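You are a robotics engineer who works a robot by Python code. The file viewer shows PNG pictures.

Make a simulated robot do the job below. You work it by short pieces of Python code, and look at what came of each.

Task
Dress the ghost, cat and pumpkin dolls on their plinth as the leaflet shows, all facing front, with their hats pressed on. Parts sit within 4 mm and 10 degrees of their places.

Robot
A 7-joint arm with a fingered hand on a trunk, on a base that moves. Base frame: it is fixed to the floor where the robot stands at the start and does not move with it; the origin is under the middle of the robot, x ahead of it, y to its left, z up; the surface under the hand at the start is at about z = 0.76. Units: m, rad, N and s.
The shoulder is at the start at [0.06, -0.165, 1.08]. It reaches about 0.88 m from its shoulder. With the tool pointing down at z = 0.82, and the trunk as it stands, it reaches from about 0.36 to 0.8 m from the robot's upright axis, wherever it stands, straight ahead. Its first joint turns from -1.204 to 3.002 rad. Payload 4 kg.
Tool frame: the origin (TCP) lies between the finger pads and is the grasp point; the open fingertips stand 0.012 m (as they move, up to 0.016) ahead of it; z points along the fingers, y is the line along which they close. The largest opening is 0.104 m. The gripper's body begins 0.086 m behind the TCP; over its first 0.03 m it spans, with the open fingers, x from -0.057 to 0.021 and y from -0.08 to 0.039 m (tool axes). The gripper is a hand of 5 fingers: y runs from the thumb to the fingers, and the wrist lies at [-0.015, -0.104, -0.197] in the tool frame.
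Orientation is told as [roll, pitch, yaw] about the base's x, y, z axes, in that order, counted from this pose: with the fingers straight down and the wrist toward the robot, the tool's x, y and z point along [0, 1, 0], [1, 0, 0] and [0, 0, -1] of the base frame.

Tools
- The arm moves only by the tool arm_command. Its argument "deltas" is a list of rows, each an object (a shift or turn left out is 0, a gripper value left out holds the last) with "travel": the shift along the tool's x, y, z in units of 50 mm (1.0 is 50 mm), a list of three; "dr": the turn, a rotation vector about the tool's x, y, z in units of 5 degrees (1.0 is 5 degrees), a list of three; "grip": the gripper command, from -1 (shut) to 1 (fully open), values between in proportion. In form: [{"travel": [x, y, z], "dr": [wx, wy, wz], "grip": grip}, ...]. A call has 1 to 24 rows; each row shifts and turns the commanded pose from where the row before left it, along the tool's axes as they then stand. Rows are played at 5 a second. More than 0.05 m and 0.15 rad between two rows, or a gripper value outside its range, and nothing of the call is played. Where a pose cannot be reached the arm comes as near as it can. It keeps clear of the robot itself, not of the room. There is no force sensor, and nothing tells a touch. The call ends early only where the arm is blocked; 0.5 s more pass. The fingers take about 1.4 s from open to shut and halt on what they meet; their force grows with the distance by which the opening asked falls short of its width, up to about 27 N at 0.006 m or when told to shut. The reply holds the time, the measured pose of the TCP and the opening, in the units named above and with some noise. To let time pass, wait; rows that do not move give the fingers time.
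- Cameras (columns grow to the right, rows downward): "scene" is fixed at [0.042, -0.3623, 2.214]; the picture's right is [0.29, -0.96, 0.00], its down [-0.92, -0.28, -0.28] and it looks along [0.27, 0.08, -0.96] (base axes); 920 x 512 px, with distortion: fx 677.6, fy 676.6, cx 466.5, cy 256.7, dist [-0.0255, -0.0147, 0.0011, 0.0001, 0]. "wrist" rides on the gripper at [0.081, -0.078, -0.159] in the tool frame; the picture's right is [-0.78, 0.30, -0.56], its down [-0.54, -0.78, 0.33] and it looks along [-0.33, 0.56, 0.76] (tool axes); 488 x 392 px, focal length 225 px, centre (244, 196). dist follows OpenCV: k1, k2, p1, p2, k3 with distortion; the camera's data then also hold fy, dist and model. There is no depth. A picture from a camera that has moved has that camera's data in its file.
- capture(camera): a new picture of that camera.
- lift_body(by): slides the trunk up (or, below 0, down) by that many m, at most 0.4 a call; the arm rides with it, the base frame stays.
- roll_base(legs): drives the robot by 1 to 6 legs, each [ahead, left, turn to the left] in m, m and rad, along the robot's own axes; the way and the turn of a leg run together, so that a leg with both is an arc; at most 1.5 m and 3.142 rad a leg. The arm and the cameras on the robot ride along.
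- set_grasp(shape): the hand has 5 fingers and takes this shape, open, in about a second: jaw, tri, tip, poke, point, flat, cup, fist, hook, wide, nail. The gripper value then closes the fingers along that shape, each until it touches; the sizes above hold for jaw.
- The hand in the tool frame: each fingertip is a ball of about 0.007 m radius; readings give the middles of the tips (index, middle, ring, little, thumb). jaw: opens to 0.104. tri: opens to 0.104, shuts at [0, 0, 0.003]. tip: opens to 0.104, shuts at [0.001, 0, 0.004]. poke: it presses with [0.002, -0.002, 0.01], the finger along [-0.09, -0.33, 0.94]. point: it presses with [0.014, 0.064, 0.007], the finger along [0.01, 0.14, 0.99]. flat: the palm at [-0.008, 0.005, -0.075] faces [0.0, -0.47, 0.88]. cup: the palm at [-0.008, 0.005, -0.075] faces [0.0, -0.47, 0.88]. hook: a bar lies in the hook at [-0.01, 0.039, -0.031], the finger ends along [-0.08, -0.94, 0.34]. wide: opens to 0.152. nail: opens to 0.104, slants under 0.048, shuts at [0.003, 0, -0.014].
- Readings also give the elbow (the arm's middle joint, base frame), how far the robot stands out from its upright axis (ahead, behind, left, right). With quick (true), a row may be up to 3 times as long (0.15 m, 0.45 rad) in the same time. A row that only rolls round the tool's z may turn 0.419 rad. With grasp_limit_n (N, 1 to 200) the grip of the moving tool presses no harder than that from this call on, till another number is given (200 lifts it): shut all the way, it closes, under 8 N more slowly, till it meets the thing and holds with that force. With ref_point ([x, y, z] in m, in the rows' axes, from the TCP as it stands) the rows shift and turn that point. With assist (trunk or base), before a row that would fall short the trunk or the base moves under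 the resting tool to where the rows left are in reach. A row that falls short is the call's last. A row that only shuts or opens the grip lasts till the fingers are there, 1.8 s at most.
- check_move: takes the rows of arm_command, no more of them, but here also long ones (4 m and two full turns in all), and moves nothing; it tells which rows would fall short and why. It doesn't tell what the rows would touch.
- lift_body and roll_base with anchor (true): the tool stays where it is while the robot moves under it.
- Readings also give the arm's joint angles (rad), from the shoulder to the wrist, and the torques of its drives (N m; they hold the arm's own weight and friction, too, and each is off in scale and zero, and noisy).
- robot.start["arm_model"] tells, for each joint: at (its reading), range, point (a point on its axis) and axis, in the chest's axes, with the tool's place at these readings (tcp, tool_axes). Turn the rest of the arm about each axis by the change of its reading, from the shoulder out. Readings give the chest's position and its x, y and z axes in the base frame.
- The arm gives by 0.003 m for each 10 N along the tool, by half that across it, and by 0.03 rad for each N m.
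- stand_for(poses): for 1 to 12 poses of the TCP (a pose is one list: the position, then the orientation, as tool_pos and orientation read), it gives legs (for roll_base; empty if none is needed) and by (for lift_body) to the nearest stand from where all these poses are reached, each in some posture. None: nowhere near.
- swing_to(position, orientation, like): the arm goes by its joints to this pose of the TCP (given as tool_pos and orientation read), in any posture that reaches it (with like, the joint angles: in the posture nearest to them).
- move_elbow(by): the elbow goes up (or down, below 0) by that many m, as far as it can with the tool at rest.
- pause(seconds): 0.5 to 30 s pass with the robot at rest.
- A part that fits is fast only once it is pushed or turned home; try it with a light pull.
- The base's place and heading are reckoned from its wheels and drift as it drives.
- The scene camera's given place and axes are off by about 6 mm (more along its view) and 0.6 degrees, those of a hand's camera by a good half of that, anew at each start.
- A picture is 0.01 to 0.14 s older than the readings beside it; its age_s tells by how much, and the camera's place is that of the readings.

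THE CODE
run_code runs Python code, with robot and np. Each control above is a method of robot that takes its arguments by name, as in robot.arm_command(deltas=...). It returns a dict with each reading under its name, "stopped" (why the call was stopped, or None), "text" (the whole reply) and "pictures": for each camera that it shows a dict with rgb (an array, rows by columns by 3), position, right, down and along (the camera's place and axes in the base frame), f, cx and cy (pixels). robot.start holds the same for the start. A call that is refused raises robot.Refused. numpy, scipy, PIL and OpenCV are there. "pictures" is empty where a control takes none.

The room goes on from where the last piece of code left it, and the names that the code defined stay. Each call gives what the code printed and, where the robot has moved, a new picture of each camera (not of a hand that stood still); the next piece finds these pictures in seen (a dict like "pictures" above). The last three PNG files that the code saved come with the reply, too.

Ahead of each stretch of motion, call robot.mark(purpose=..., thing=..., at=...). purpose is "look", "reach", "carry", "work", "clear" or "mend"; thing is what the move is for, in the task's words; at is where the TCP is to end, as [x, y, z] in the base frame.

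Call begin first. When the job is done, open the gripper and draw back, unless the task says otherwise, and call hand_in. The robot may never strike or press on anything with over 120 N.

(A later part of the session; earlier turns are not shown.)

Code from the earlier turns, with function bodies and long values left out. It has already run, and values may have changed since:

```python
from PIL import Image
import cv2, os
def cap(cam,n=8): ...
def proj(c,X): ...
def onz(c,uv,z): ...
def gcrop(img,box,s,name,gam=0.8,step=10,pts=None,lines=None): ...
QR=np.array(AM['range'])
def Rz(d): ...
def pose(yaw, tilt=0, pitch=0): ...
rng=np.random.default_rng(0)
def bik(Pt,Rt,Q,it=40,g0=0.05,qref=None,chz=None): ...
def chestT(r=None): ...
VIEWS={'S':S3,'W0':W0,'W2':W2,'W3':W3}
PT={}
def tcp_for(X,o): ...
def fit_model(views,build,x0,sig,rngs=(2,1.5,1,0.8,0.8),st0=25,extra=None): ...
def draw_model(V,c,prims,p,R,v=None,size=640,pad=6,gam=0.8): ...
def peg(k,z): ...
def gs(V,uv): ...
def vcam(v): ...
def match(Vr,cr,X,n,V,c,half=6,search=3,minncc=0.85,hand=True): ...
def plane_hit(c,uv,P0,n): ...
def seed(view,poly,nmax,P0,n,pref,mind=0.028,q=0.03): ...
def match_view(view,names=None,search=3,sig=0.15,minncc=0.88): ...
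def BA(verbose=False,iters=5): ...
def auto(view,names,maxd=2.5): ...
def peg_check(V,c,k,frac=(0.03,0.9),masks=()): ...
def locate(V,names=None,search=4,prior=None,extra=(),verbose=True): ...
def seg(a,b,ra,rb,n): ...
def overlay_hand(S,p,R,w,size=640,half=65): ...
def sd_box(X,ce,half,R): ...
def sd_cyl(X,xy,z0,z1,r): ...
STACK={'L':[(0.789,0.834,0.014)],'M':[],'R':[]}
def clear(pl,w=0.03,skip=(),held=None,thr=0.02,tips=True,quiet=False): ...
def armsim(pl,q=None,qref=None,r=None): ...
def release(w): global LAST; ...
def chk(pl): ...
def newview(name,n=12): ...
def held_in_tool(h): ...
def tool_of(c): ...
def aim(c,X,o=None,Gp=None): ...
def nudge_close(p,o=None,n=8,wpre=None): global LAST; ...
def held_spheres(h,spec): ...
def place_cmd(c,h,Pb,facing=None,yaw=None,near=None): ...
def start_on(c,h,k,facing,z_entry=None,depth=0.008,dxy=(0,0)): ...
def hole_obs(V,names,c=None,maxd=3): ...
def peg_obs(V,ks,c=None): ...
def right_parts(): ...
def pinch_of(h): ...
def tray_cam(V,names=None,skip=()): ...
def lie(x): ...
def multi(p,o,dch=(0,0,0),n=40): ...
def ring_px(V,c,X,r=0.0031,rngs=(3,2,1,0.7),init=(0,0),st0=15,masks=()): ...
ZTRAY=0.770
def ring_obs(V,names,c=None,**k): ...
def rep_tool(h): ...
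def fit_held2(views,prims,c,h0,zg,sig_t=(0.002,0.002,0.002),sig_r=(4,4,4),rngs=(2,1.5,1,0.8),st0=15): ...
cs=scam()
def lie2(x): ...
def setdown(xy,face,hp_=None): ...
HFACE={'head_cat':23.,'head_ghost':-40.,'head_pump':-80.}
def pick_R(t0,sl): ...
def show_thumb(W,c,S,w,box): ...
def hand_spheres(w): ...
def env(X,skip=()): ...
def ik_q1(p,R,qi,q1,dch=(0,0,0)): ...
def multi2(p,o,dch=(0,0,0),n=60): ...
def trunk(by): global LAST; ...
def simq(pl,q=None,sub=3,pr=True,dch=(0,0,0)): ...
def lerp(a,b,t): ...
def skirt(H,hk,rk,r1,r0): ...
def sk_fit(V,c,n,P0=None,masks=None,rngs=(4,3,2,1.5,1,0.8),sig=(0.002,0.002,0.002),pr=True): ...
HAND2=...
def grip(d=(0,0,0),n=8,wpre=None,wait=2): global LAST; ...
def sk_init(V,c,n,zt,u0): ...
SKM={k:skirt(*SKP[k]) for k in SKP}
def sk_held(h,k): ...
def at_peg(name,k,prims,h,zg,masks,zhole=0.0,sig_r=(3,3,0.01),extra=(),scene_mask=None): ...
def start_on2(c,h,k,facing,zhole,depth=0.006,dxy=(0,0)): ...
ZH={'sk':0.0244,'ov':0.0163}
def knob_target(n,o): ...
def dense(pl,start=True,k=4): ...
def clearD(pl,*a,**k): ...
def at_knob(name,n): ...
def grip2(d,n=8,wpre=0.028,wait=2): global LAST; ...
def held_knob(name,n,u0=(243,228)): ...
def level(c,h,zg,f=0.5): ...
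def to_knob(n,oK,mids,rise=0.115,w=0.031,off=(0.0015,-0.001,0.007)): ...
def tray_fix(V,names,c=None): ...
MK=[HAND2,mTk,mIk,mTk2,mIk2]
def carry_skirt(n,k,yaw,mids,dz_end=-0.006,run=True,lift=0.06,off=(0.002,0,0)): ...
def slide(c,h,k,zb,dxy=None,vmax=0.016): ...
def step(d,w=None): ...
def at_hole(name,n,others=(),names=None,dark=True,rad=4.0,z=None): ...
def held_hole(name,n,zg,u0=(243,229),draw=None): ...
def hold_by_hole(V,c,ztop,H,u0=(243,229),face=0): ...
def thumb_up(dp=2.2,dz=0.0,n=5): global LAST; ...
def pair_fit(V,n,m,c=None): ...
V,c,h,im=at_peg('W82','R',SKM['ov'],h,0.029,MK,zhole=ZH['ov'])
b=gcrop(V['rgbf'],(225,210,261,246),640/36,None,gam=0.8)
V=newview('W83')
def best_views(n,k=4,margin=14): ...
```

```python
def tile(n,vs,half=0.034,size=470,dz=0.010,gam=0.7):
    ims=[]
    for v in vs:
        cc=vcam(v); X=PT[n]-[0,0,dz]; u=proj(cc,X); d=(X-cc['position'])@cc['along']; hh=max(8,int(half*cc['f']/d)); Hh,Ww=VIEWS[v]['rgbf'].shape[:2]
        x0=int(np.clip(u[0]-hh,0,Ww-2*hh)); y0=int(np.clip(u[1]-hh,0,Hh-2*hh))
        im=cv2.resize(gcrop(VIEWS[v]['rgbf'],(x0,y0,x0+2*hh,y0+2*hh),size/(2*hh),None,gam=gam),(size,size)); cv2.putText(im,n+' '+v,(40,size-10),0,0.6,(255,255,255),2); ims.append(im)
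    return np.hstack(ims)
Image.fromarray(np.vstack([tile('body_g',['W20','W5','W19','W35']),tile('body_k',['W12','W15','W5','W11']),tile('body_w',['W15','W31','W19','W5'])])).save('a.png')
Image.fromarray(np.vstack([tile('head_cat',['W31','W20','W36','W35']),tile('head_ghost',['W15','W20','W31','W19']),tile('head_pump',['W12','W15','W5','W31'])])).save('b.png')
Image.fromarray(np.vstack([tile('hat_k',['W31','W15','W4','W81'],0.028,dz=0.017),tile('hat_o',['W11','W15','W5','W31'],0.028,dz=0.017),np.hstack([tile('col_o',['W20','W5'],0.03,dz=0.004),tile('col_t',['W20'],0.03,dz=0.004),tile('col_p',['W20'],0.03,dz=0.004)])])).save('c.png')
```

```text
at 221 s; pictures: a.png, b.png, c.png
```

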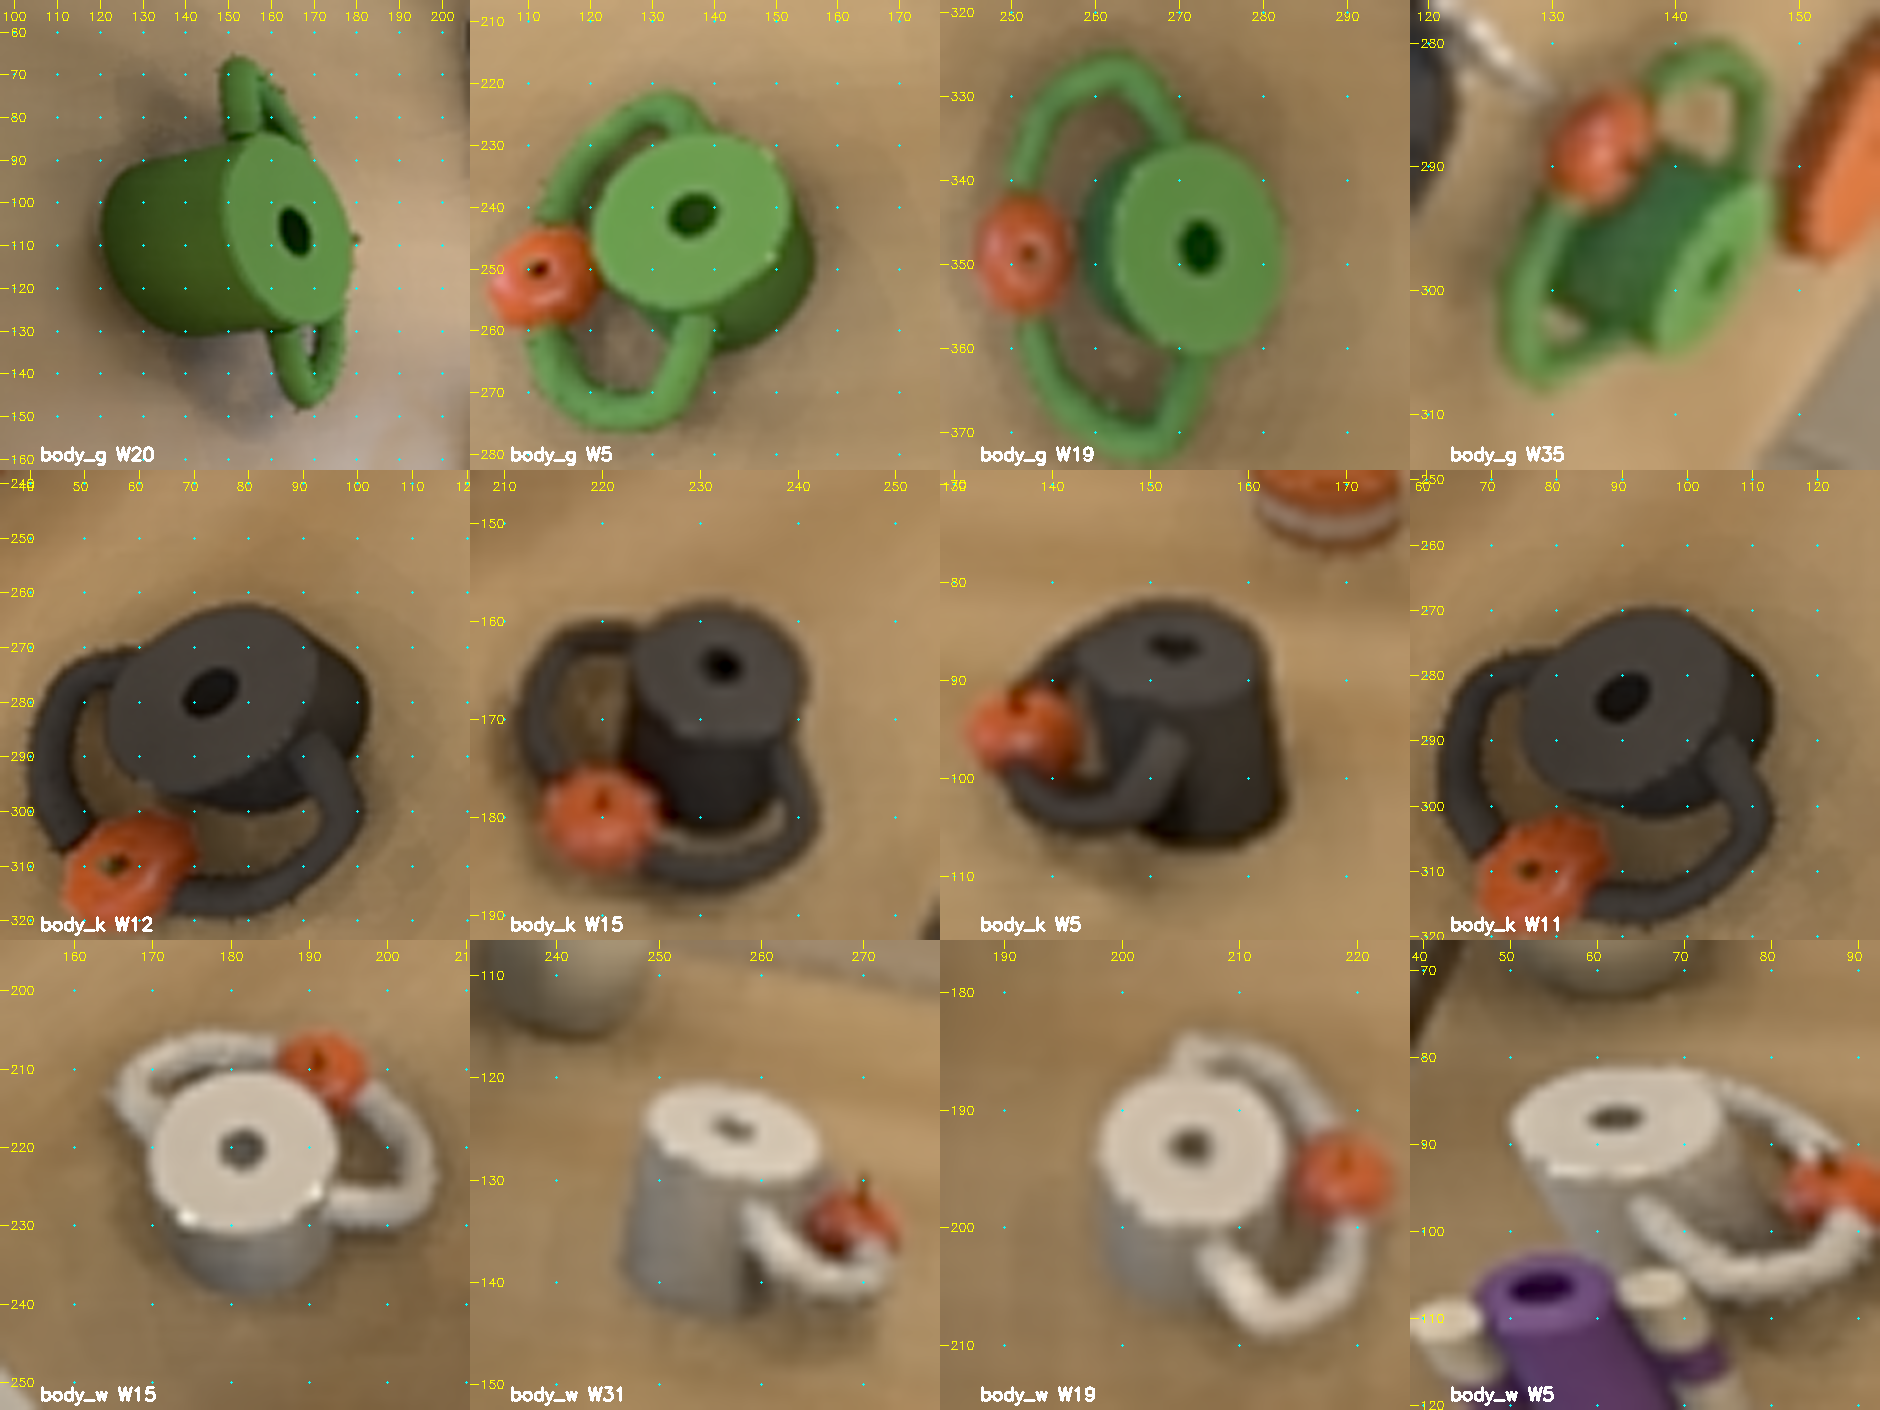

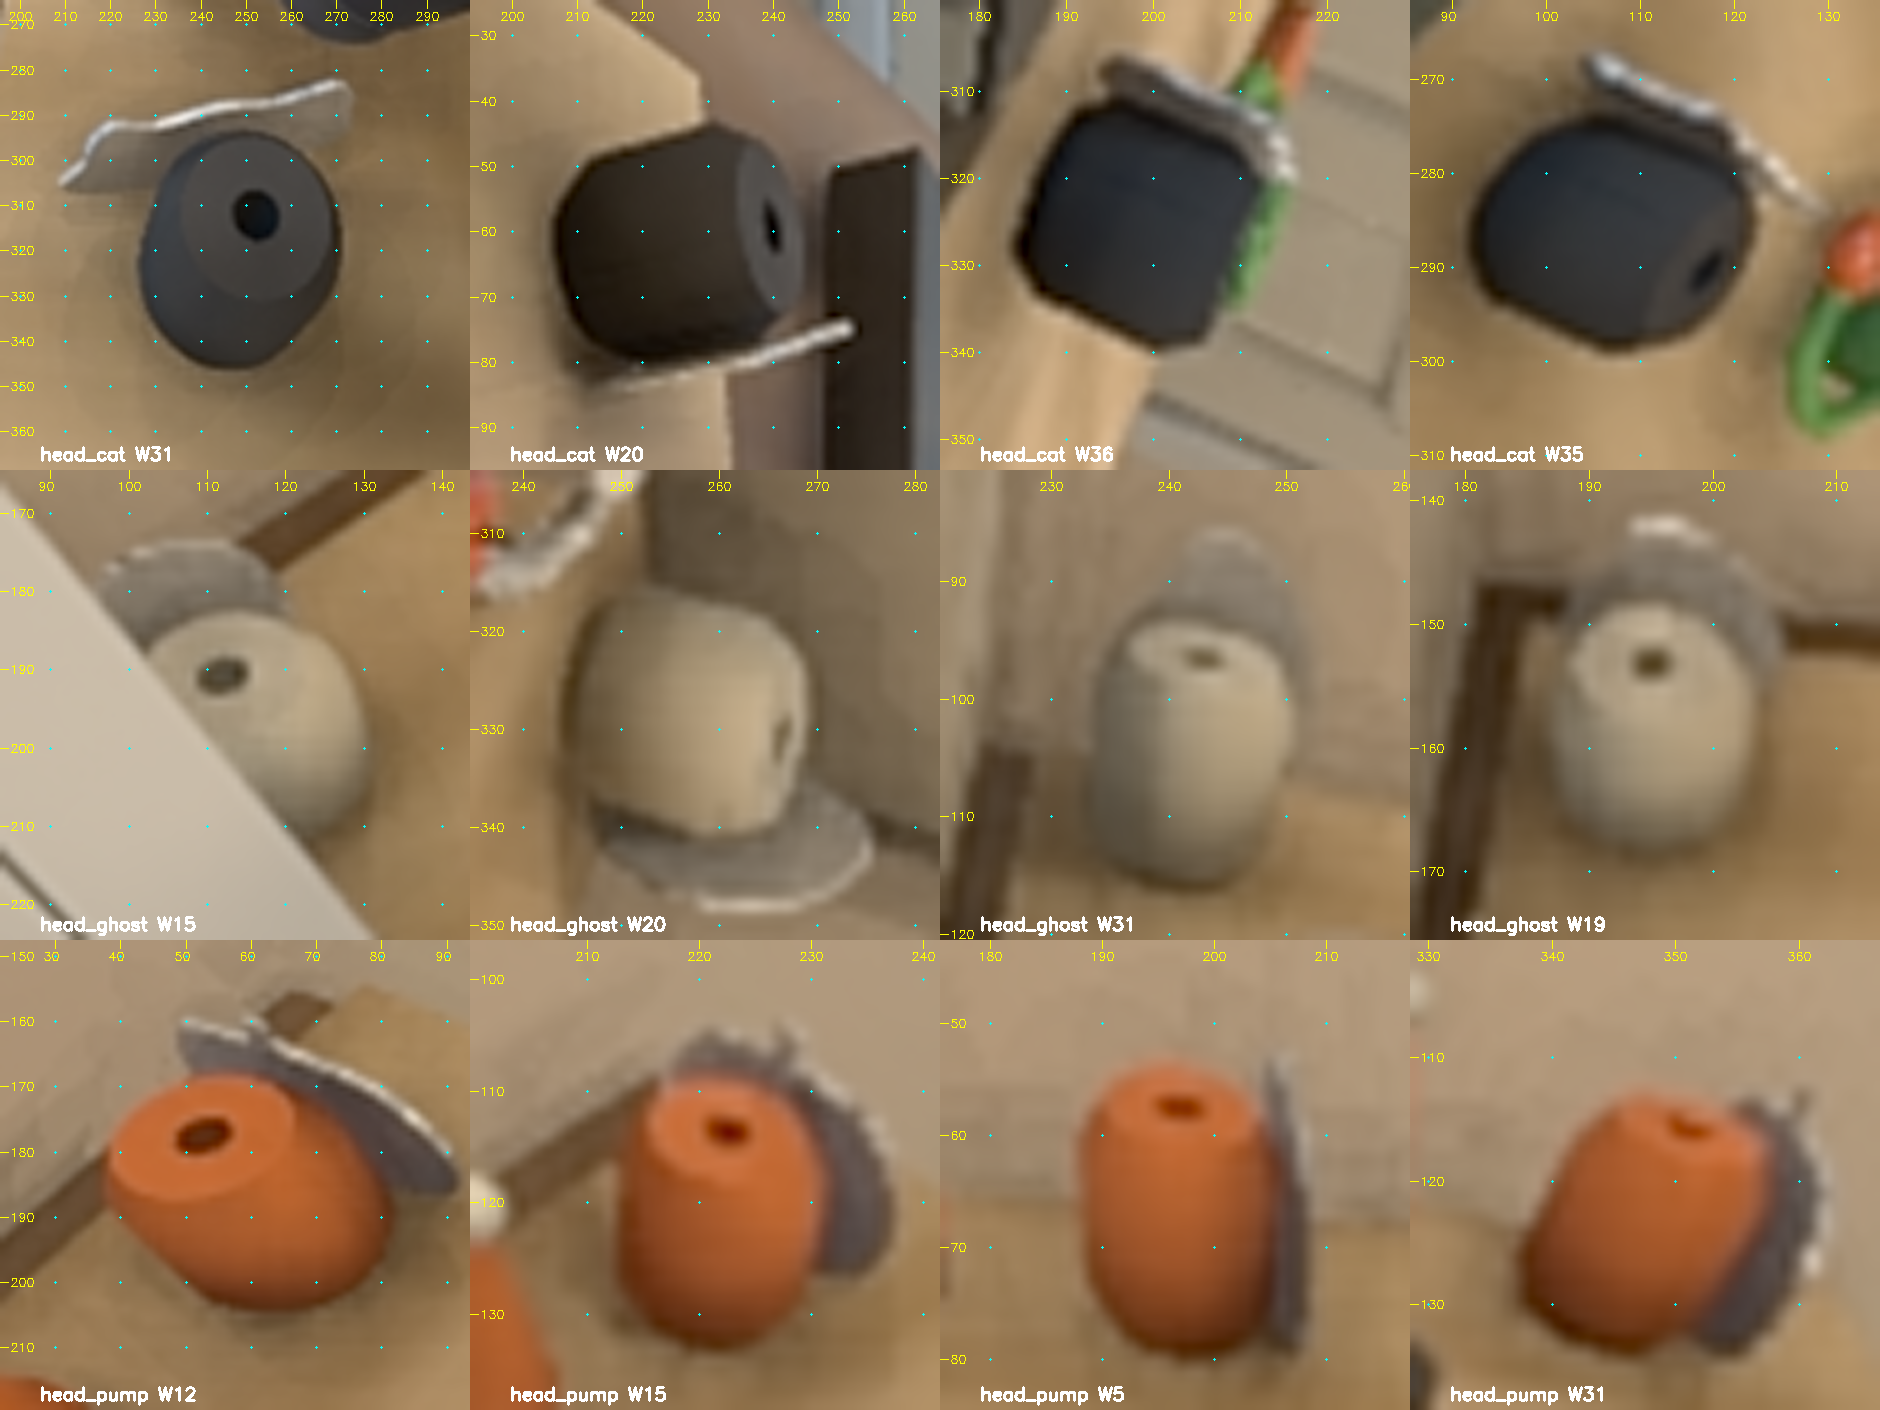

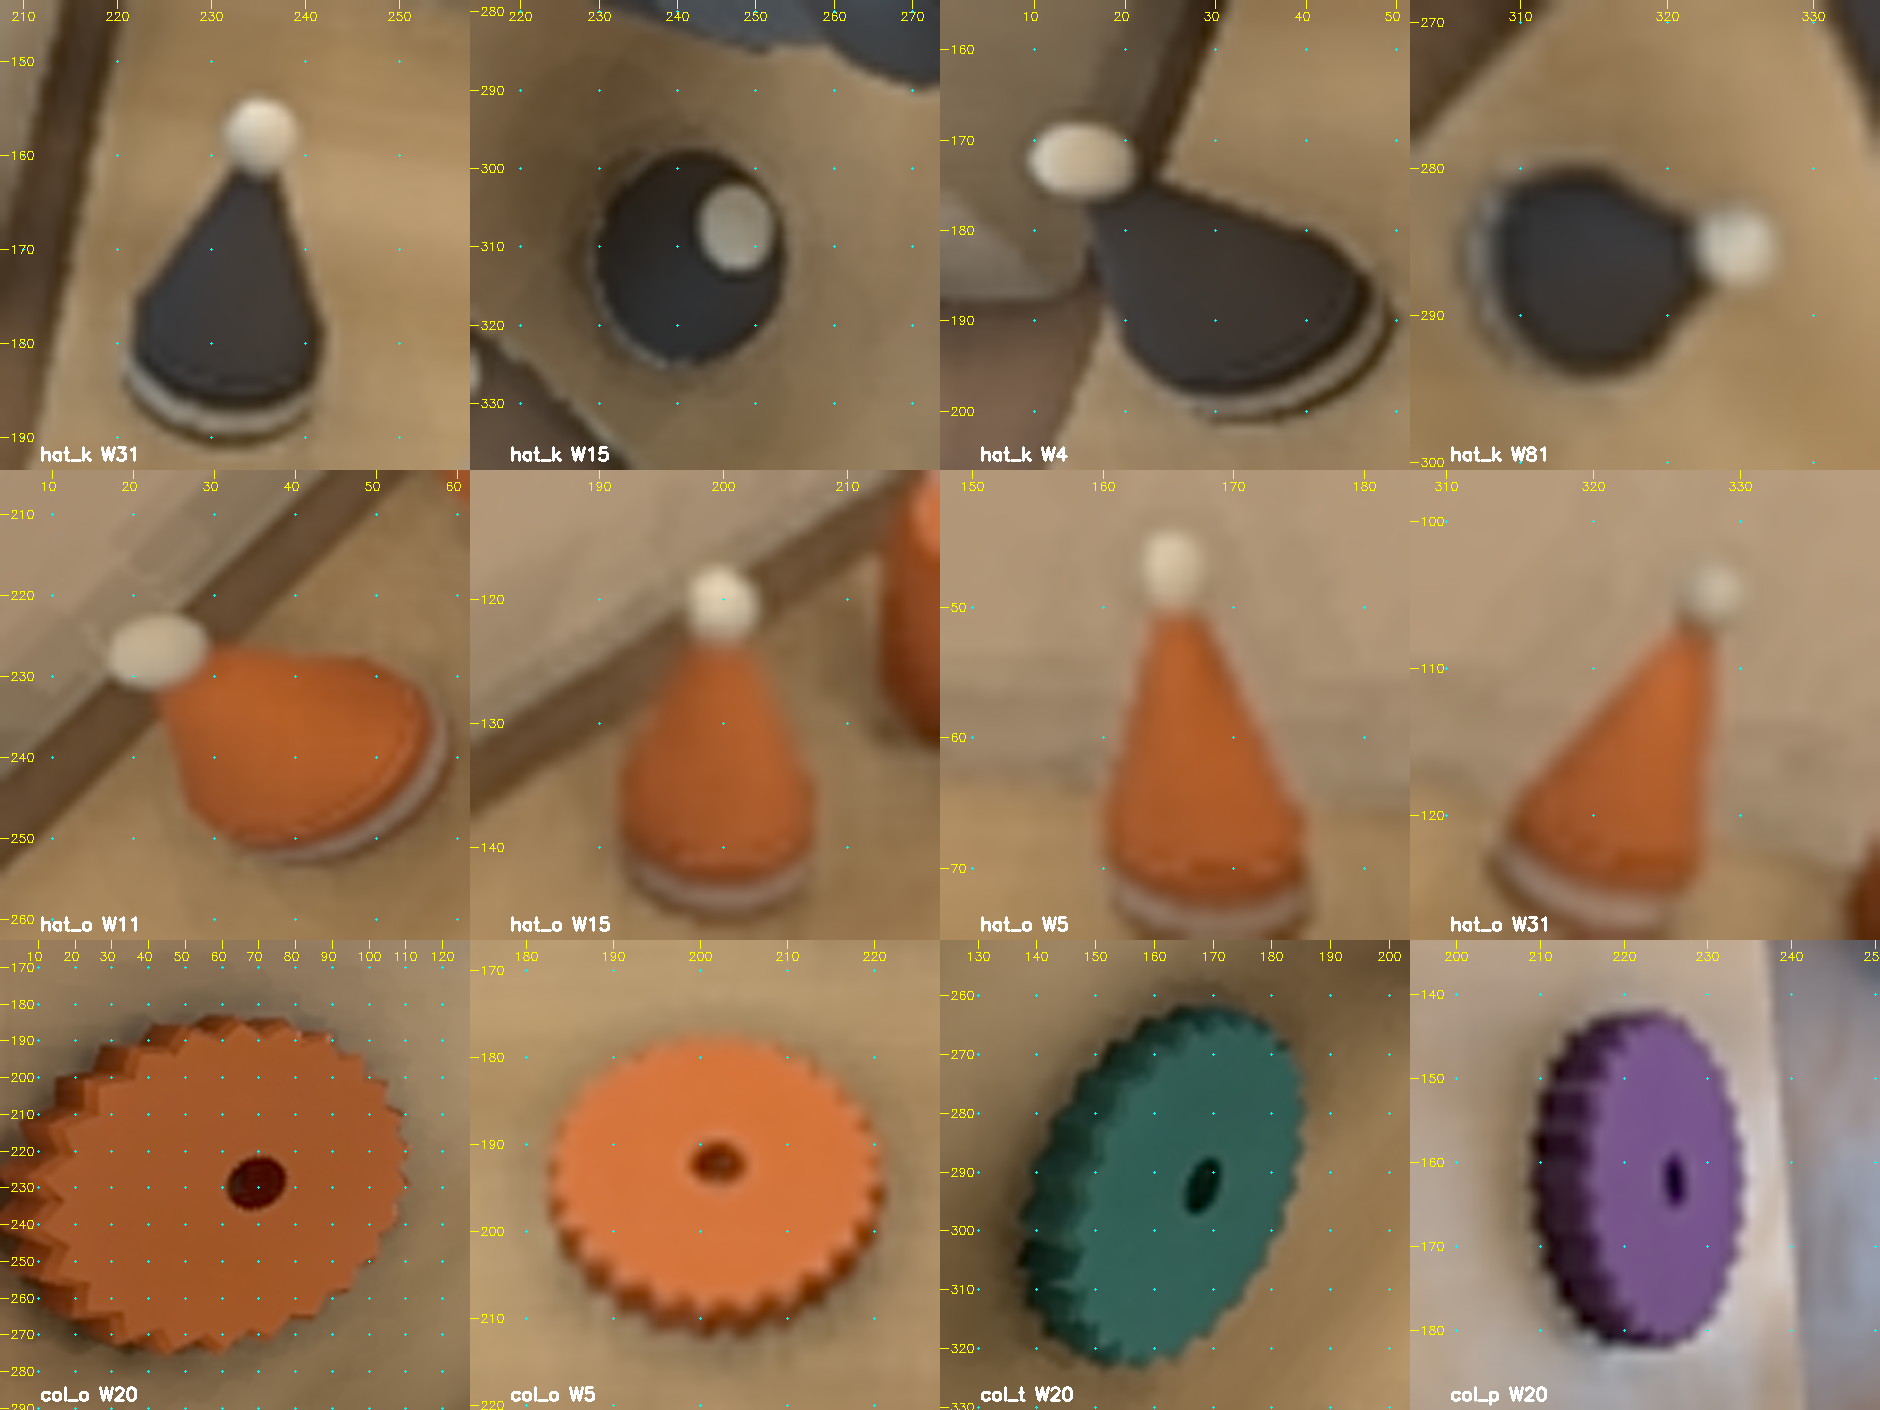

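```python
def body_m(x):
    H,rt,rb,px,pz,pr,ph=x; return [('cone',np.zeros(2),0,H,rb,rt,'tsb',36),('ring',(0,0),H,0.0032),('ell',np.array([px,0,pz]),np.array([pr,pr,ph]),0.0)]
def head_m(x):
    H,r,rt,z0,z1,rb=x; return [('cone',np.zeros(2),0,z0,rb,r,'sb',32),('cone',np.zeros(2),z0,z1,r,r,'stb',32),('cone',np.zeros(2),z1,H,r,rt,'ts',32),('ring',(0,0),H,0.0032)]
def hat_m(x):
    r,hb,rt,hc,zp,rp=x; return [('cone',np.zeros(2),0,hb,r,r,'sbt',32),('cone',np.zeros(2),hb,hc,r,rt,'s',32),('ell',np.array([0,0,zp]),np.array([rp,rp,rp]),0.0)]
def col_m(x):
    r,he,H=x; return [('cone',np.zeros(2),0,he,r,r,'stb',48),('cone',np.zeros(2),he,H,r,0.0032,'t',24)]
def fit_part(n,vs,mk,x0,sg,face=0,sf=0.01,rngs=(2,1.5,1,0.8),size=380):
    views=[(VIEWS[v],vcam(v),[HAND2]) for v in vs]
    def build(x,i): return mk(x[3:]),np.array([x[0],x[1],ZTRAY]),Rz(x[2])
    x,sd,D,rm=fit_model(views,build,[*PT[n][:2],face,*x0],[.0005,.0005,sf,*sg],rngs=rngs,st0=15)
    print(n,x[:2],round(x[2],1),(x[3:]*1e3).round(1),'sd',(sd[3:]*1e3).round(1),round(rm,2))
    return x,np.hstack([draw_model(v[0],v[1],*build(x,0),v=d[3],size=size,gam=0.65) for v,d in zip(views,D)])
xb,i1=fit_part('body_g',['W20','W5','W19','W4','W35'],body_m,[0.0236,0.012,0.0125,0.022,0.012,0.0075,0.006],[.0005,.001,.001,.001,.002,.001,.001],98,5)
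xh,i2=fit_part('head_cat',['W31','W20','W36','W35','W29'],head_m,[0.0294,0.0145,0.0105,0.005,0.024,0.0115],[.0005,.001,.001,.002,.002,.001])
xt,i3=fit_part('hat_k',['W31','W15','W4','W81','W29'],hat_m,[0.012,0.008,0.002,0.036,0.039,0.004],[.001,.002,.001,.001,.001,.0005])
xc,i4=fit_part('col_t',['W20','W12','W5','W4','W11'],col_m,[0.020,0.006,0.0086],[.001,.002,.001])
Image.fromarray(np.vstack([i1,i2,i3,i4])).save('a.png')
```

```text
body_g [ 0.4717 -0.5587] 95.6 [23.3 12.3 12.2 21.7  9.1  7.1  3.4] sd [0.1 0.  0.  0.1 0.2 0.1 0.3] 0.19
head_cat [ 0.4208 -0.4624] -0.0 [29.3 13.8 10.5  4.4 22.6 11.6] sd [0.1 0.  0.1 0.2 0.2 0.1] 0.24
hat_k [ 0.5646 -0.4335] -0.0 [11.8  6.4  1.9 36.  37.5  3.9] sd [0.  0.1 0.3 1.  0.1 0. ] 0.23
col_t [ 0.5974 -0.5635] -0.0 [19.9  7.4  8.4] sd [0.  0.1 0.1] 0.28
at 221 s; pictures: a.png
```

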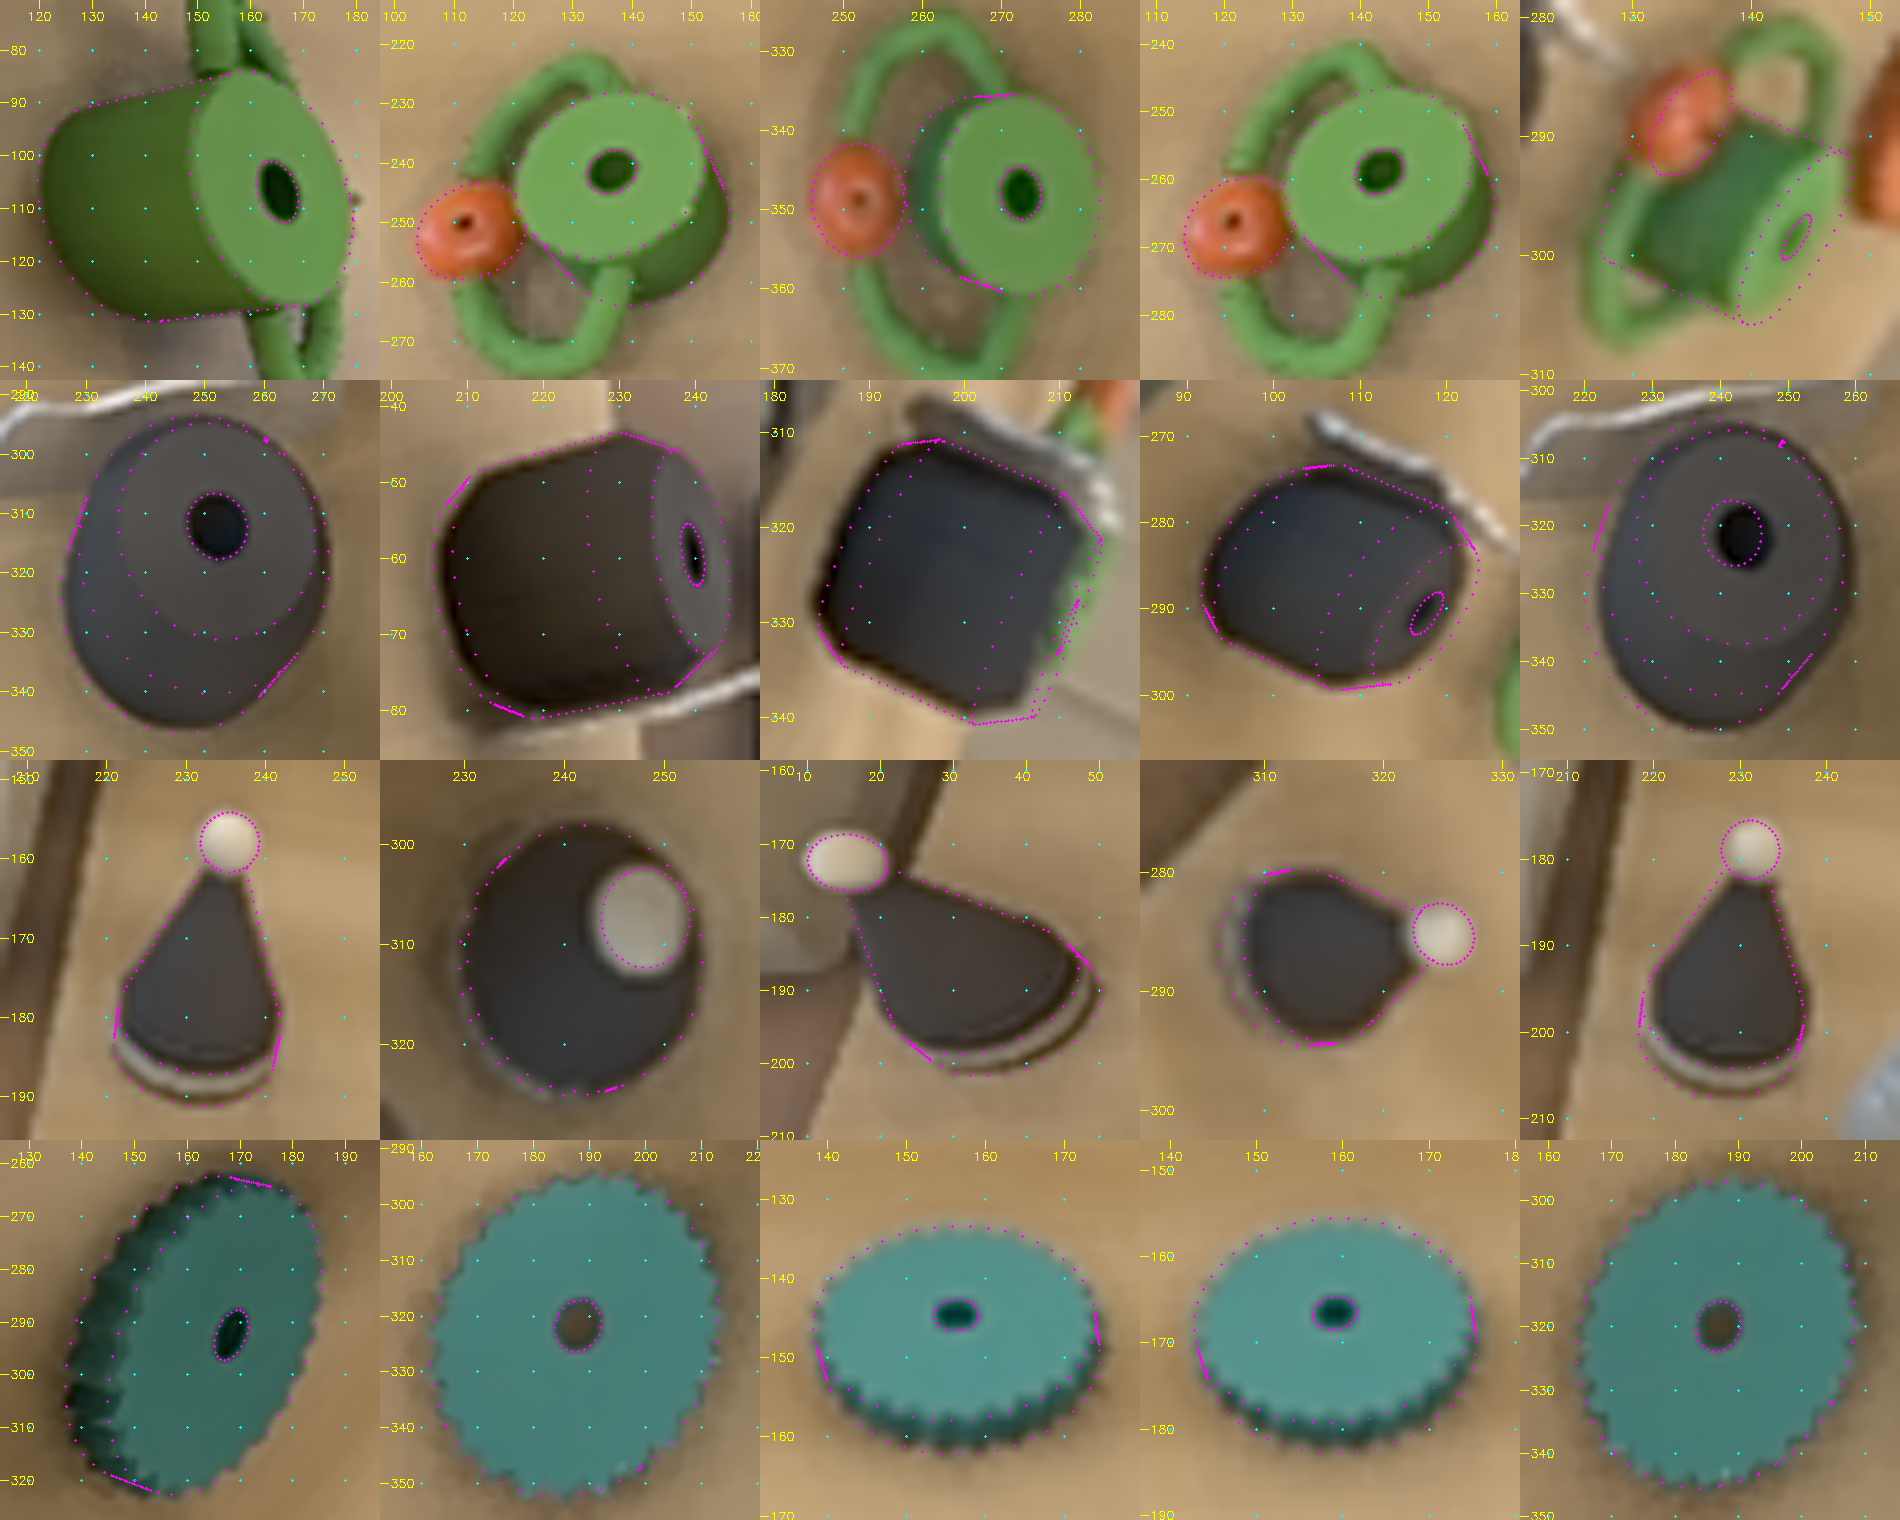

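```python
BODY=np.array([0.0235,0.0123,0.0123,0.0218,0.0092,0.0071,0.005]); HEAD=np.array([0.0293,0.014,0.0105,0.0044,0.0226,0.0116]); HAT=np.array([0.0118,0.0064,0.0019,0.036,0.0378,0.0039]); COL=np.array([0.0199,0.0074,0.0084])
print(HFACE)
BFACE={'body_g':95.6}
for n,vs,f in (('body_k',['W12','W15','W11','W5'],93),('body_w',['W15','W19','W5','W3'],-73)):
    x,_=fit_part(n,vs,body_m,BODY,[1e-5]*7,f,6); BFACE[n]=x[2]
def scan_pick(n,zg,w,yaws,tilts,skip=()):
    X=np.r_[PT[n][:2],zg]; print(n)
    for t in tilts:
        row=[]
        for yw in yaws:
            o=(yw,t,0); cl=clear([(tcp_for(X,o)+[0,0,z],o) for z in (0,0.02,0.04,0.07,0.1,0.14)],w,skip=(n,'table')+tuple(skip),thr=0.03,quiet=True)
            row.append('%3d%-5s'%(cl[0][0],cl[0][1][:5]) if cl else '   .    ')
        print('  t%4d'%t,' '.join(row))
yaws=list(range(-120,161,20)); print('       ',' '.join('%5d   '%y for y in yaws))
scan_pick('body_w',0.79,0.036,yaws,(-30,-15,0,12,25)); scan_pick('body_k',0.79,0.036,yaws,(0,12,25))
sk=('body_w','body_k','body_g','col_p','col_o','col_t')
scan_pick('head_ghost',0.786,0.040,yaws,(-30,-15,0,15,30,45),sk); scan_pick('head_pump',0.786,0.040,yaws,(-45,-30,-15,0,15,30),sk); scan_pick('hat_o',0.78,0.034,yaws,(-30,-15,0,15),sk+('head_pump','head_ghost'))
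```

```text
{'head_cat': 23.0, 'head_ghost': -40.0, 'head_pump': -80.0}
body_k [ 0.6874 -0.5548] 89.8 [23.5 12.3 12.3 21.8  9.2  7.1  5. ] sd [0. 0. 0. 0. 0. 0. 0.] 0.2
body_w [ 0.6727 -0.4543] -70.0 [23.5 12.3 12.3 21.8  9.2  7.1  5. ] sd [0. 0. 0. 0. 0. 0. 0.] 0.2
         -120     -100      -80      -60      -40      -20        0       20       40       60       80      100      120      140      160   
body_w
  t -30 -77wall  -71wall  -46leafl -49leafl -51leafl -32leafl -25leafl -19leafl -14leafl  -5leafl   3leafl  11leafl  18leafl  22leafl  13wall 
  t -15 -49wall  -46leafl -47leafl -46leafl -31leafl -25leafl  -5leafl   6leafl   4leafl   6leafl   7leafl  10leafl  13leafl   9leafl  -6wall 
  t   0 -47leafl -52leafl -42leafl -23leafl -22leafl  -3leafl  27head_  25head_  22box    14box    10box     9leafl   5leafl -11wall  -27wall 
  t  12 -48leafl -40leafl -22leafl -23leafl  -9leafl  17leafl  29head_  26head_  28box    18box    12box     7wall  -22wall  -40wall  -43wall 
  t  25 -48leafl -24leafl -24leafl  -1leafl  20leafl  18body_  18body_  20body_  25head_  12head_   3wall  -35wall  -60wall  -68wall  -59wall 
body_k
  t   0 -23wall   -7wall    6leafl  22leafl  16leafl  26hat_o  30hat_o    .      27hat_o  27hat_o  27hat_o    .       5wall  -21wall  -36wall 
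  t  12 -11leafl  -7leafl  23leafl    .        .      29hat_o  27hat_o  29hat_o  16hat_o  15hat_o  16hat_o  -3wall  -32wall  -49wall  -52wall 
  t  25 -34leafl  -1leafl  28col_t    .        .        .      25hat_o  17head_   8hat_o   0hat_o  -6wall  -44wall  -69wall  -77wall  -69wall 
head_ghost
  t -30 -153wall  -148wall  -121wall  -77wall  -49leafl -46leafl -47leafl -41leafl -29box   -26box   -20box   -12box    -4box   -18wall  -63wall 
  t -15 -125wall  -115wall  -88wall  -48leafl -47leafl -51leafl -45leafl -22leafl -16box   -17box   -18box   -14box   -15wall  -52wall  -82wall 
  t   0 -90wall  -74wall  -50leafl -51leafl -49leafl -36leafl -20leafl -18leafl  -8wall  -12box   -16box   -29wall  -62wall  -88wall  -103wall 
  t  15 -50wall  -48leafl -51leafl -47leafl -30leafl -23leafl -20leafl  -5wall  -21wall  -31wall  -42wall  -80wall  -108wall  -123wall  -123wall 
  t  30 -48leafl -50leafl -44leafl -36leafl -21leafl -12leafl   1wall  -10wall  -33wall  -48wall  -88wall  -126wall  -149wall  -155wall  -141wall 
  t  45 -47leafl -50leafl -42leafl -23leafl  -1leafl  13wall    1wall  -14wall  -41wall  -72wall  -126wall  -165wall  -184wall  -181wall  -157wall 
head_pump
  t -45 -175wall  -173wall  -147wall  -101wall  -39wall  -17wall   -5wall    3hat_o  -7hat_o -10hat_o  -2hat_o   1hat_o   8hat_o   9wall  -49wall 
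  t -30 -156wall  -151wall  -125wall  -81wall  -24wall  -10wall   -5wall    5wall   -2hat_o -11hat_o  -2hat_o   1hat_o   9hat_o -21wall  -66wall 
  t -15 -128wall  -118wall  -91wall  -51wall   -6wall   -6wall   -4wall    3wall   -1wall   -5hat_o  -5hat_o   1hat_o -18wall  -55wall  -86wall 
  t   0 -93wall  -77wall  -50wall  -13wall    4wall   -2wall   -4wall   -2wall  -11wall  -15wall  -14wall  -32wall  -65wall  -91wall  -106wall 
  t  15 -53wall  -31wall   -2wall    6hat_o  11wall    2wall   -3wall   -8wall  -25wall  -35wall  -45wall  -83wall  -111wall  -126wall  -126wall 
  t  30 -11wall   -3hat_o  -1hat_o   6hat_o  16hat_o   6wall   -3wall  -13wall  -36wall  -51wall  -91wall  -129wall  -153wall  -158wall  -145wall 
hat_o
  t -30 -160wall  -155wall  -129wall  -85wall  -28wall  -14wall   -9leafl   2wall    5wall    9wall   16wall   19wall   21wall  -25wall  -70wall 
  t -15 -132wall  -123wall  -96wall  -55wall  -10wall   -9wall   -7wall   -1wall   -5wall   -5wall    0wall    4wall  -23wall  -59wall  -90wall 
  t   0 -97wall  -82wall  -54wall  -18wall    0wall   -5wall   -7wall   -6wall  -16wall  -20wall  -19wall  -36wall  -69wall  -95wall  -111wall 
  t  15 -57wall  -35wall   -7wall   19wall    7wall   -1wall   -6wall  -12wall  -29wall  -39wall  -50wall  -87wall  -115wall  -130wall  -131wall
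at 221 s; pictures: none, as the robot has not moved
```

```python
def best_ik(poses,dch,n=14):
    cc,Rc=chestT(); cc=cc+dch; m=len(poses)
    Pt=np.repeat([Rc.T@(np.array(p)-cc) for p,o in poses],n,0); Rt=np.repeat([Rc.T@pose(*o) for p,o in poses],n,0)
    Q=np.array([1.1,0.7,-1.5,1.6,0.8,-1.0,0.8])+rng.normal(size=(m*n,7))*[0.35,0.3,0.35,0.2,0.5,0.2,0.7]
    Q,e,pts=bik(Pt,Rt,np.clip(Q,QR[:,0]+.05,QR[:,1]-.05),50)
    mg=np.minimum(Q-QR[:,0],QR[:,1]-Q).min(1); mg=np.minimum(mg,np.minimum(1.62-Q[:,1],Q[:,3]-0.3)); ok=(e<1e-3)&(Q[:,0]>0.3)&(Q[:,5]<-0.1)&(pts[:,3,2]+cc[2]>0.98)
    mg=np.where(ok,mg,-1).reshape(m,n); i=mg.argmax(1); return mg.max(1),Q.reshape(m,n,7)[np.arange(m),i]
def P_(X,o): return (tcp_for(np.array(X,float),o),o)
NEED={'bw_pick':P_([0.673,-0.454,0.79],(62,5,0)),'bw_hi':P_(peg('L',0.965),(-58,5,0)),'bw_lo':P_(peg('L',0.876),(-58,12,0)),
'bk_pick':P_([0.687,-0.555,0.79],(-40,12,0)),'bk_hi':P_(peg('M',0.965),(40,12,0)),'bg_pick':P_([0.472,-0.559,0.79],(-35,12,0)),'bg_hi':P_(peg('R',0.965),(40,12,0)),
'gh_pick':P_([0.7475,-0.425,0.786],(-25,48,0)),'gh_hi':P_(peg('L',0.96),(55,48,0)),'gh_tw0':P_(peg('L',0.905),(-45,0,0)),'gh_tw1':P_(peg('L',0.905),(80,0,0)),
'cat_pick':P_([0.421,-0.462,0.786],(-60,10,0)),'cat_hi':P_(peg('M',0.96),(87,10,0)),
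'pu_pick':P_([0.761,-0.614,0.786],(100,-45,0)),'pu_hi':P_(peg('R',0.96),(-10,-45,0)),'pu_side':P_([0.761,-0.614,0.786],(20,-20,-8)),'pu_side_hi':P_(peg('R',0.96),(-90,-20,-8)),'pu_ix':P_([0.761,-0.614,0.786],(-70,25,0)),
'ho_pick':P_([0.763,-0.569,0.779],(-55,20,0)),'hg_pick':P_([0.4275,-0.66,0.779],(-10,0,0)),'hat_R':P_(peg('R',0.955),(60,10,0))}
names=list(NEED); print('               ',' '.join(n[:7].rjust(7) for n in names))
for dx,dy in ((0,0),(0.03,-0.08),(0.03,-0.15),(0.05,-0.18)):
    for z in (1.12,1.20,1.28,1.36):
        mg,_=best_ik([NEED[n] for n in names],np.array([dx,dy,z-1.2424])); print('%.2f %.2f %.2f'%(dx,dy,z),' '.join(('%7.2f'%a if a>-1 else '      -') for a in mg))
```

```text
bw_pick   bw_hi   bw_lo bk_pick   bk_hi bg_pick   bg_hi gh_pick   gh_hi  gh_tw0  gh_tw1 cat_pic  cat_hi pu_pick   pu_hi pu_side pu_side   pu_ix ho_pick hg_pick   hat_R
0.00 0.00 1.12       -    0.36    0.16    0.68    0.35    0.00    0.29       -    0.79    0.38    0.58    0.16    0.67       -    0.21       -    0.14    0.16    0.25   -0.08    0.31
0.00 0.00 1.20       -    0.25    0.13    0.62    0.36    0.14    0.37    0.21    0.86    0.31    0.62    0.28    0.68       -    0.19       -    0.18       -       -    0.05    0.32
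0.00 0.00 1.28       -    0.23    0.08    0.31    0.42    0.30    0.28       -    0.88    0.25    0.72    0.41    0.73       -    0.14       -    0.20       -       -    0.24    0.38
0.00 0.00 1.36       -    0.16    0.22       -    0.55    0.50    0.34       -    0.89    0.23    0.88       -    0.79       -    0.12       -    0.20       -       -       -    0.44
0.03 -0.08 1.12    0.61    0.29    0.03    0.64    0.25    0.00    0.20    0.74    0.76    0.35    0.55    0.10    0.56       -    0.26    0.63    0.22    0.73    0.76   -0.17    0.32
0.03 -0.08 1.20    0.42    0.16    0.09    0.80    0.25    0.15    0.21    0.72    0.82    0.31    0.60    0.26    0.57       -    0.26    0.40    0.25    0.53    0.56   -0.02    0.33
0.03 -0.08 1.28       -    0.14       -    0.77    0.32    0.31    0.28    0.34    0.94    0.23    0.70       -    0.63       -    0.21       -    0.20    0.08    0.16    0.16    0.41
0.03 -0.08 1.36       -    0.13    0.18    0.41    0.45    0.48    0.42       -    0.88    0.18    0.86       -    0.76       -    0.14       -    0.18       -       -    0.37    0.50
0.03 -0.15 1.12    0.77    0.14    0.07    0.75    0.30    0.15    0.18    0.80    0.84    0.17    0.68    0.08    0.61       -    0.32    0.79    0.23    0.86    0.87   -0.13    0.29
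0.03 -0.15 1.20    0.60    0.13    0.12    0.89    0.31    0.28    0.18    0.83    0.82    0.17    0.72    0.24    0.62       -    0.29    0.64    0.26    0.68    0.69    0.02    0.30
0.03 -0.15 1.28    0.28    0.16    0.06    0.88    0.37    0.42    0.25    0.50    0.80    0.20    0.72       -    0.68       -    0.23    0.30    0.18    0.36    0.38    0.20    0.38
0.03 -0.15 1.36       -    0.13    0.17    0.56    0.50    0.57    0.39       -    0.73    0.18    0.68       -    0.81       -    0.16       -    0.16       -       -    0.40    0.51
0.05 -0.18 1.12    0.87    0.05    0.05    0.73    0.28    0.16    0.12    0.79    0.80    0.08    0.66    0.04    0.58       -    0.29    0.76    0.25    0.81    0.86   -0.14    0.23
0.05 -0.18 1.20    0.78    0.05    0.09    0.85    0.28    0.31    0.12    0.96    0.79    0.09    0.66    0.13    0.58       -    0.24    0.82    0.21    0.84    0.85    0.02    0.24
0.05 -0.18 1.28    0.53    0.07       -    0.95    0.35    0.44    0.20    0.67    0.75    0.11    0.65       -    0.65       -    0.21    0.55    0.13    0.57    0.58    0.20    0.32
0.05 -0.18 1.36   -0.18    0.09    0.13    0.72    0.48    0.59    0.34    0.09    0.69    0.14    0.62       -    0.77       -    0.15       -    0.10   -0.06   -0.01    0.39    0.45
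at 221 s; pictures: none, as the robot has not moved
```

```python
for dch in ((0.03,-0.12,1.26),):
    d_=np.array([dch[0],dch[1],dch[2]-1.2424])
    mg,Q=best_ik([NEED[n] for n in names],d_,n=24)
    for n,a,q in zip(names,mg,Q): print(n.ljust(10),round(a,2),q.round(2))
    ex=[P_(peg('L',z),(yw,t,0)) for yw in (-45,-55) for t in (0,12,25) for z in (0.965,0.876)]
    mg,Q=best_ik(ex,d_,n=24)
    for e,a,q in zip(ex,mg,Q): print(e[1],round(e[0][2],2),round(a,2),q.round(2))
```

```text
bw_pick    0.3 [ 0.97  0.53 -1.07  0.6   1.83 -1.09 -1.33]
bw_hi      0.16 [ 1.67 -0.17 -1.95  1.64  1.36 -1.76  2.84]
bw_lo      0.05 [ 1.16 -0.07 -1.77  1.61  0.73 -1.96  2.77]
bk_pick    0.9 [ 0.55  0.64 -0.6   1.2   0.33 -0.94  1.15]
bk_hi      0.32 [ 0.65  0.64 -0.88  2.19  0.85 -1.31  0.53]
bg_pick    0.32 [ 0.4   1.3  -1.17  1.92  0.16 -0.83  1.94]
bg_hi      0.23 [ 0.7   1.1  -0.96  2.28  1.12 -0.98  0.43]
gh_pick    0.55 [ 0.69  0.57 -0.91  0.85  1.67 -0.24  0.28]
gh_hi      0.88 [ 0.98  0.48 -1.27  1.57  1.87 -0.89  0.04]
gh_tw0     0.24 [ 1.46 -0.13 -1.94  1.6   1.1  -1.77  2.59]
gh_tw1     0.73 [ 0.85  0.35 -1.18  1.78  1.04 -1.14 -0.19]
cat_pick   0.41 [ 0.36  1.   -1.18  2.11  0.08 -1.57  2.28]
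cat_hi     0.63 [ 0.95  0.64 -1.11  1.88  1.53 -1.24 -0.41]
pu_pick    -1.0 [ 0.99  0.51 -0.56  0.1   1.88 -1.26 -2.94]
pu_hi      0.24 [ 1.83  0.01 -2.31  2.06  1.27 -1.76  1.95]
pu_side    0.29 [ 0.98  0.64 -1.33  0.59  1.65 -0.28 -0.77]
pu_side_hi 0.2 [ 1.85  0.13 -2.29  1.73  1.93 -1.7   2.8 ]
pu_ix      0.39 [ 0.77  0.45 -0.55  0.69  0.07 -0.81  1.66]
ho_pick    0.42 [ 0.78  0.46 -0.67  0.72  0.24 -0.76  1.39]
hg_pick    0.13 [ 0.33  1.49 -1.2   1.76  0.14 -0.38  1.54]
hat_R      0.36 [ 0.84  1.08 -1.1   2.15  1.41 -0.96 -0.07]
(-45, 0, 0) 0.97 0.25 [ 1.68 -0.15 -1.95  1.67  1.31 -1.72  2.61]
(-45, 0, 0) 0.88 0.21 [ 1.35 -0.12 -1.92  1.56  0.99 -1.79  2.56]
(-45, 12, 0) 0.97 0.2 [ 1.54 -0.04 -1.86  1.83  1.02 -1.81  2.75]
(-45, 12, 0) 0.88 0.11 [ 1.13  0.   -1.76  1.71  0.59 -1.9   2.57]
(-45, 25, 0) 0.97 -1.0 [ 1.15  0.08 -1.62  1.97  0.46 -1.98  2.62]
(-45, 25, 0) 0.88 -1.0 [ 0.24 -0.06 -1.03  1.83 -0.56 -1.75  1.79]
(-55, 0, 0) 0.97 0.21 [ 1.68 -0.19 -1.96  1.59  1.41 -1.75  2.72]
(-55, 0, 0) 0.88 0.19 [ 1.36 -0.17 -1.93  1.47  1.1  -1.81  2.68]
(-55, 12, 0) 0.97 0.11 [ 1.56 -0.1  -1.87  1.75  1.14 -1.84  2.89]
(-55, 12, 0) 0.88 0.06 [ 1.16 -0.05 -1.77  1.63  0.7  -1.94  2.73]
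(-55, 25, 0) 0.97 -1.0 [ 1.33 -0.01 -1.76  1.89  0.73 -1.98  2.94]
(-55, 25, 0) 0.88 -1.0 [ 0.1  -0.24 -0.89  1.75 -0.82 -1.72  1.76]
at 221 s; pictures: none, as the robot has not moved
```

```python
NEED.update({'bw_pick':P_([0.673,-0.454,0.79],(80,-5,0)),'bw_hi':P_(peg('L',0.965),(-40,-5,0)),'bw_lo':P_(peg('L',0.876),(-40,10,0)),'hg_pick':P_([0.4275,-0.66,0.779],(-50,-10,0))}); NEED.pop('pu_pick',None); NEED.pop('pu_hi',None)
names=list(NEED); print('               ',' '.join(n[:7].rjust(7) for n in names))
for dx,dy in ((0.035,-0.11),(0.035,-0.13),(0.05,-0.13),(0.035,-0.16)):
    for z in (1.20,1.2424):
        mg,_=best_ik([NEED[n] for n in names],np.array([dx,dy,z-1.2424]),n=20); print('%.2f %.2f %.2f'%(dx,dy,z),' '.join(('%7.2f'%a if a>-1 else '      -') for a in mg))
S=cap('scene',10); print('leg foot',onz(cs,(578,381),0.0),'shelf box',onz(cs,(525,348),0.25),'table edge',onz(cs,(500,313),0.76),onz(cs,(640,352),0.76))
Image.fromarray(gcrop(S['rgbf'],(280,250,700,512),2.8,None,step=20)).save('a.png')
Image.fromarray(cv2.resize(VIEWS['W36']['rgb'],None,fx=2,fy=2)).save('b.png')
```

```text
bw_pick   bw_hi   bw_lo bk_pick   bk_hi bg_pick   bg_hi gh_pick   gh_hi  gh_tw0  gh_tw1 cat_pic  cat_hi pu_side pu_side   pu_ix ho_pick hg_pick   hat_R
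0.04 -0.11 1.20    0.57    0.25    0.20    0.83    0.25    0.18    0.17    0.80    0.83    0.27    0.63    0.24    0.57    0.56    0.25    0.64    0.66    0.21    0.30
0.04 -0.11 1.24    0.43    0.25    0.16    0.90    0.28    0.27    0.20    0.64    0.88    0.25    0.67    0.35    0.59    0.39    0.21    0.49    0.52    0.29    0.33
0.04 -0.13 1.20    0.61    0.21    0.20    0.88    0.27    0.21    0.17    0.83    0.85    0.23    0.66    0.24    0.58    0.62    0.25    0.68    0.70    0.25    0.29
0.04 -0.13 1.24    0.48    0.20    0.16    0.98    0.30    0.30    0.20    0.68    0.87    0.23    0.71    0.35    0.61    0.46    0.20    0.53    0.56    0.31    0.32
0.05 -0.13 1.20    0.71    0.19    0.18    0.83    0.22    0.18    0.12    0.90    0.79    0.21    0.61    0.20    0.53    0.71    0.22    0.77    0.79    0.20    0.24
0.05 -0.13 1.24    0.59    0.19    0.14    0.90    0.25    0.27    0.15    0.76    0.84    0.22    0.66    0.31    0.55    0.57    0.17    0.64    0.66    0.29    0.27
0.04 -0.16 1.20    0.67    0.12    0.20    0.88    0.30    0.29    0.16    0.87    0.82    0.14    0.71    0.21    0.61    0.69    0.25    0.73    0.74    0.30    0.29
0.04 -0.16 1.24    0.54    0.14    0.16    0.96    0.33    0.37    0.20    0.72    0.80    0.16    0.70    0.29    0.64    0.55    0.20    0.59    0.60    0.37    0.32
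leg foot [ 0.3765 -0.6606  0.    ] shelf box [ 0.3882 -0.4567  0.25  ] table edge [ 0.358  -0.3612  0.76  ] [ 0.3606 -0.6737  0.76  ]
at 221 s; pictures: a.png, b.png
```

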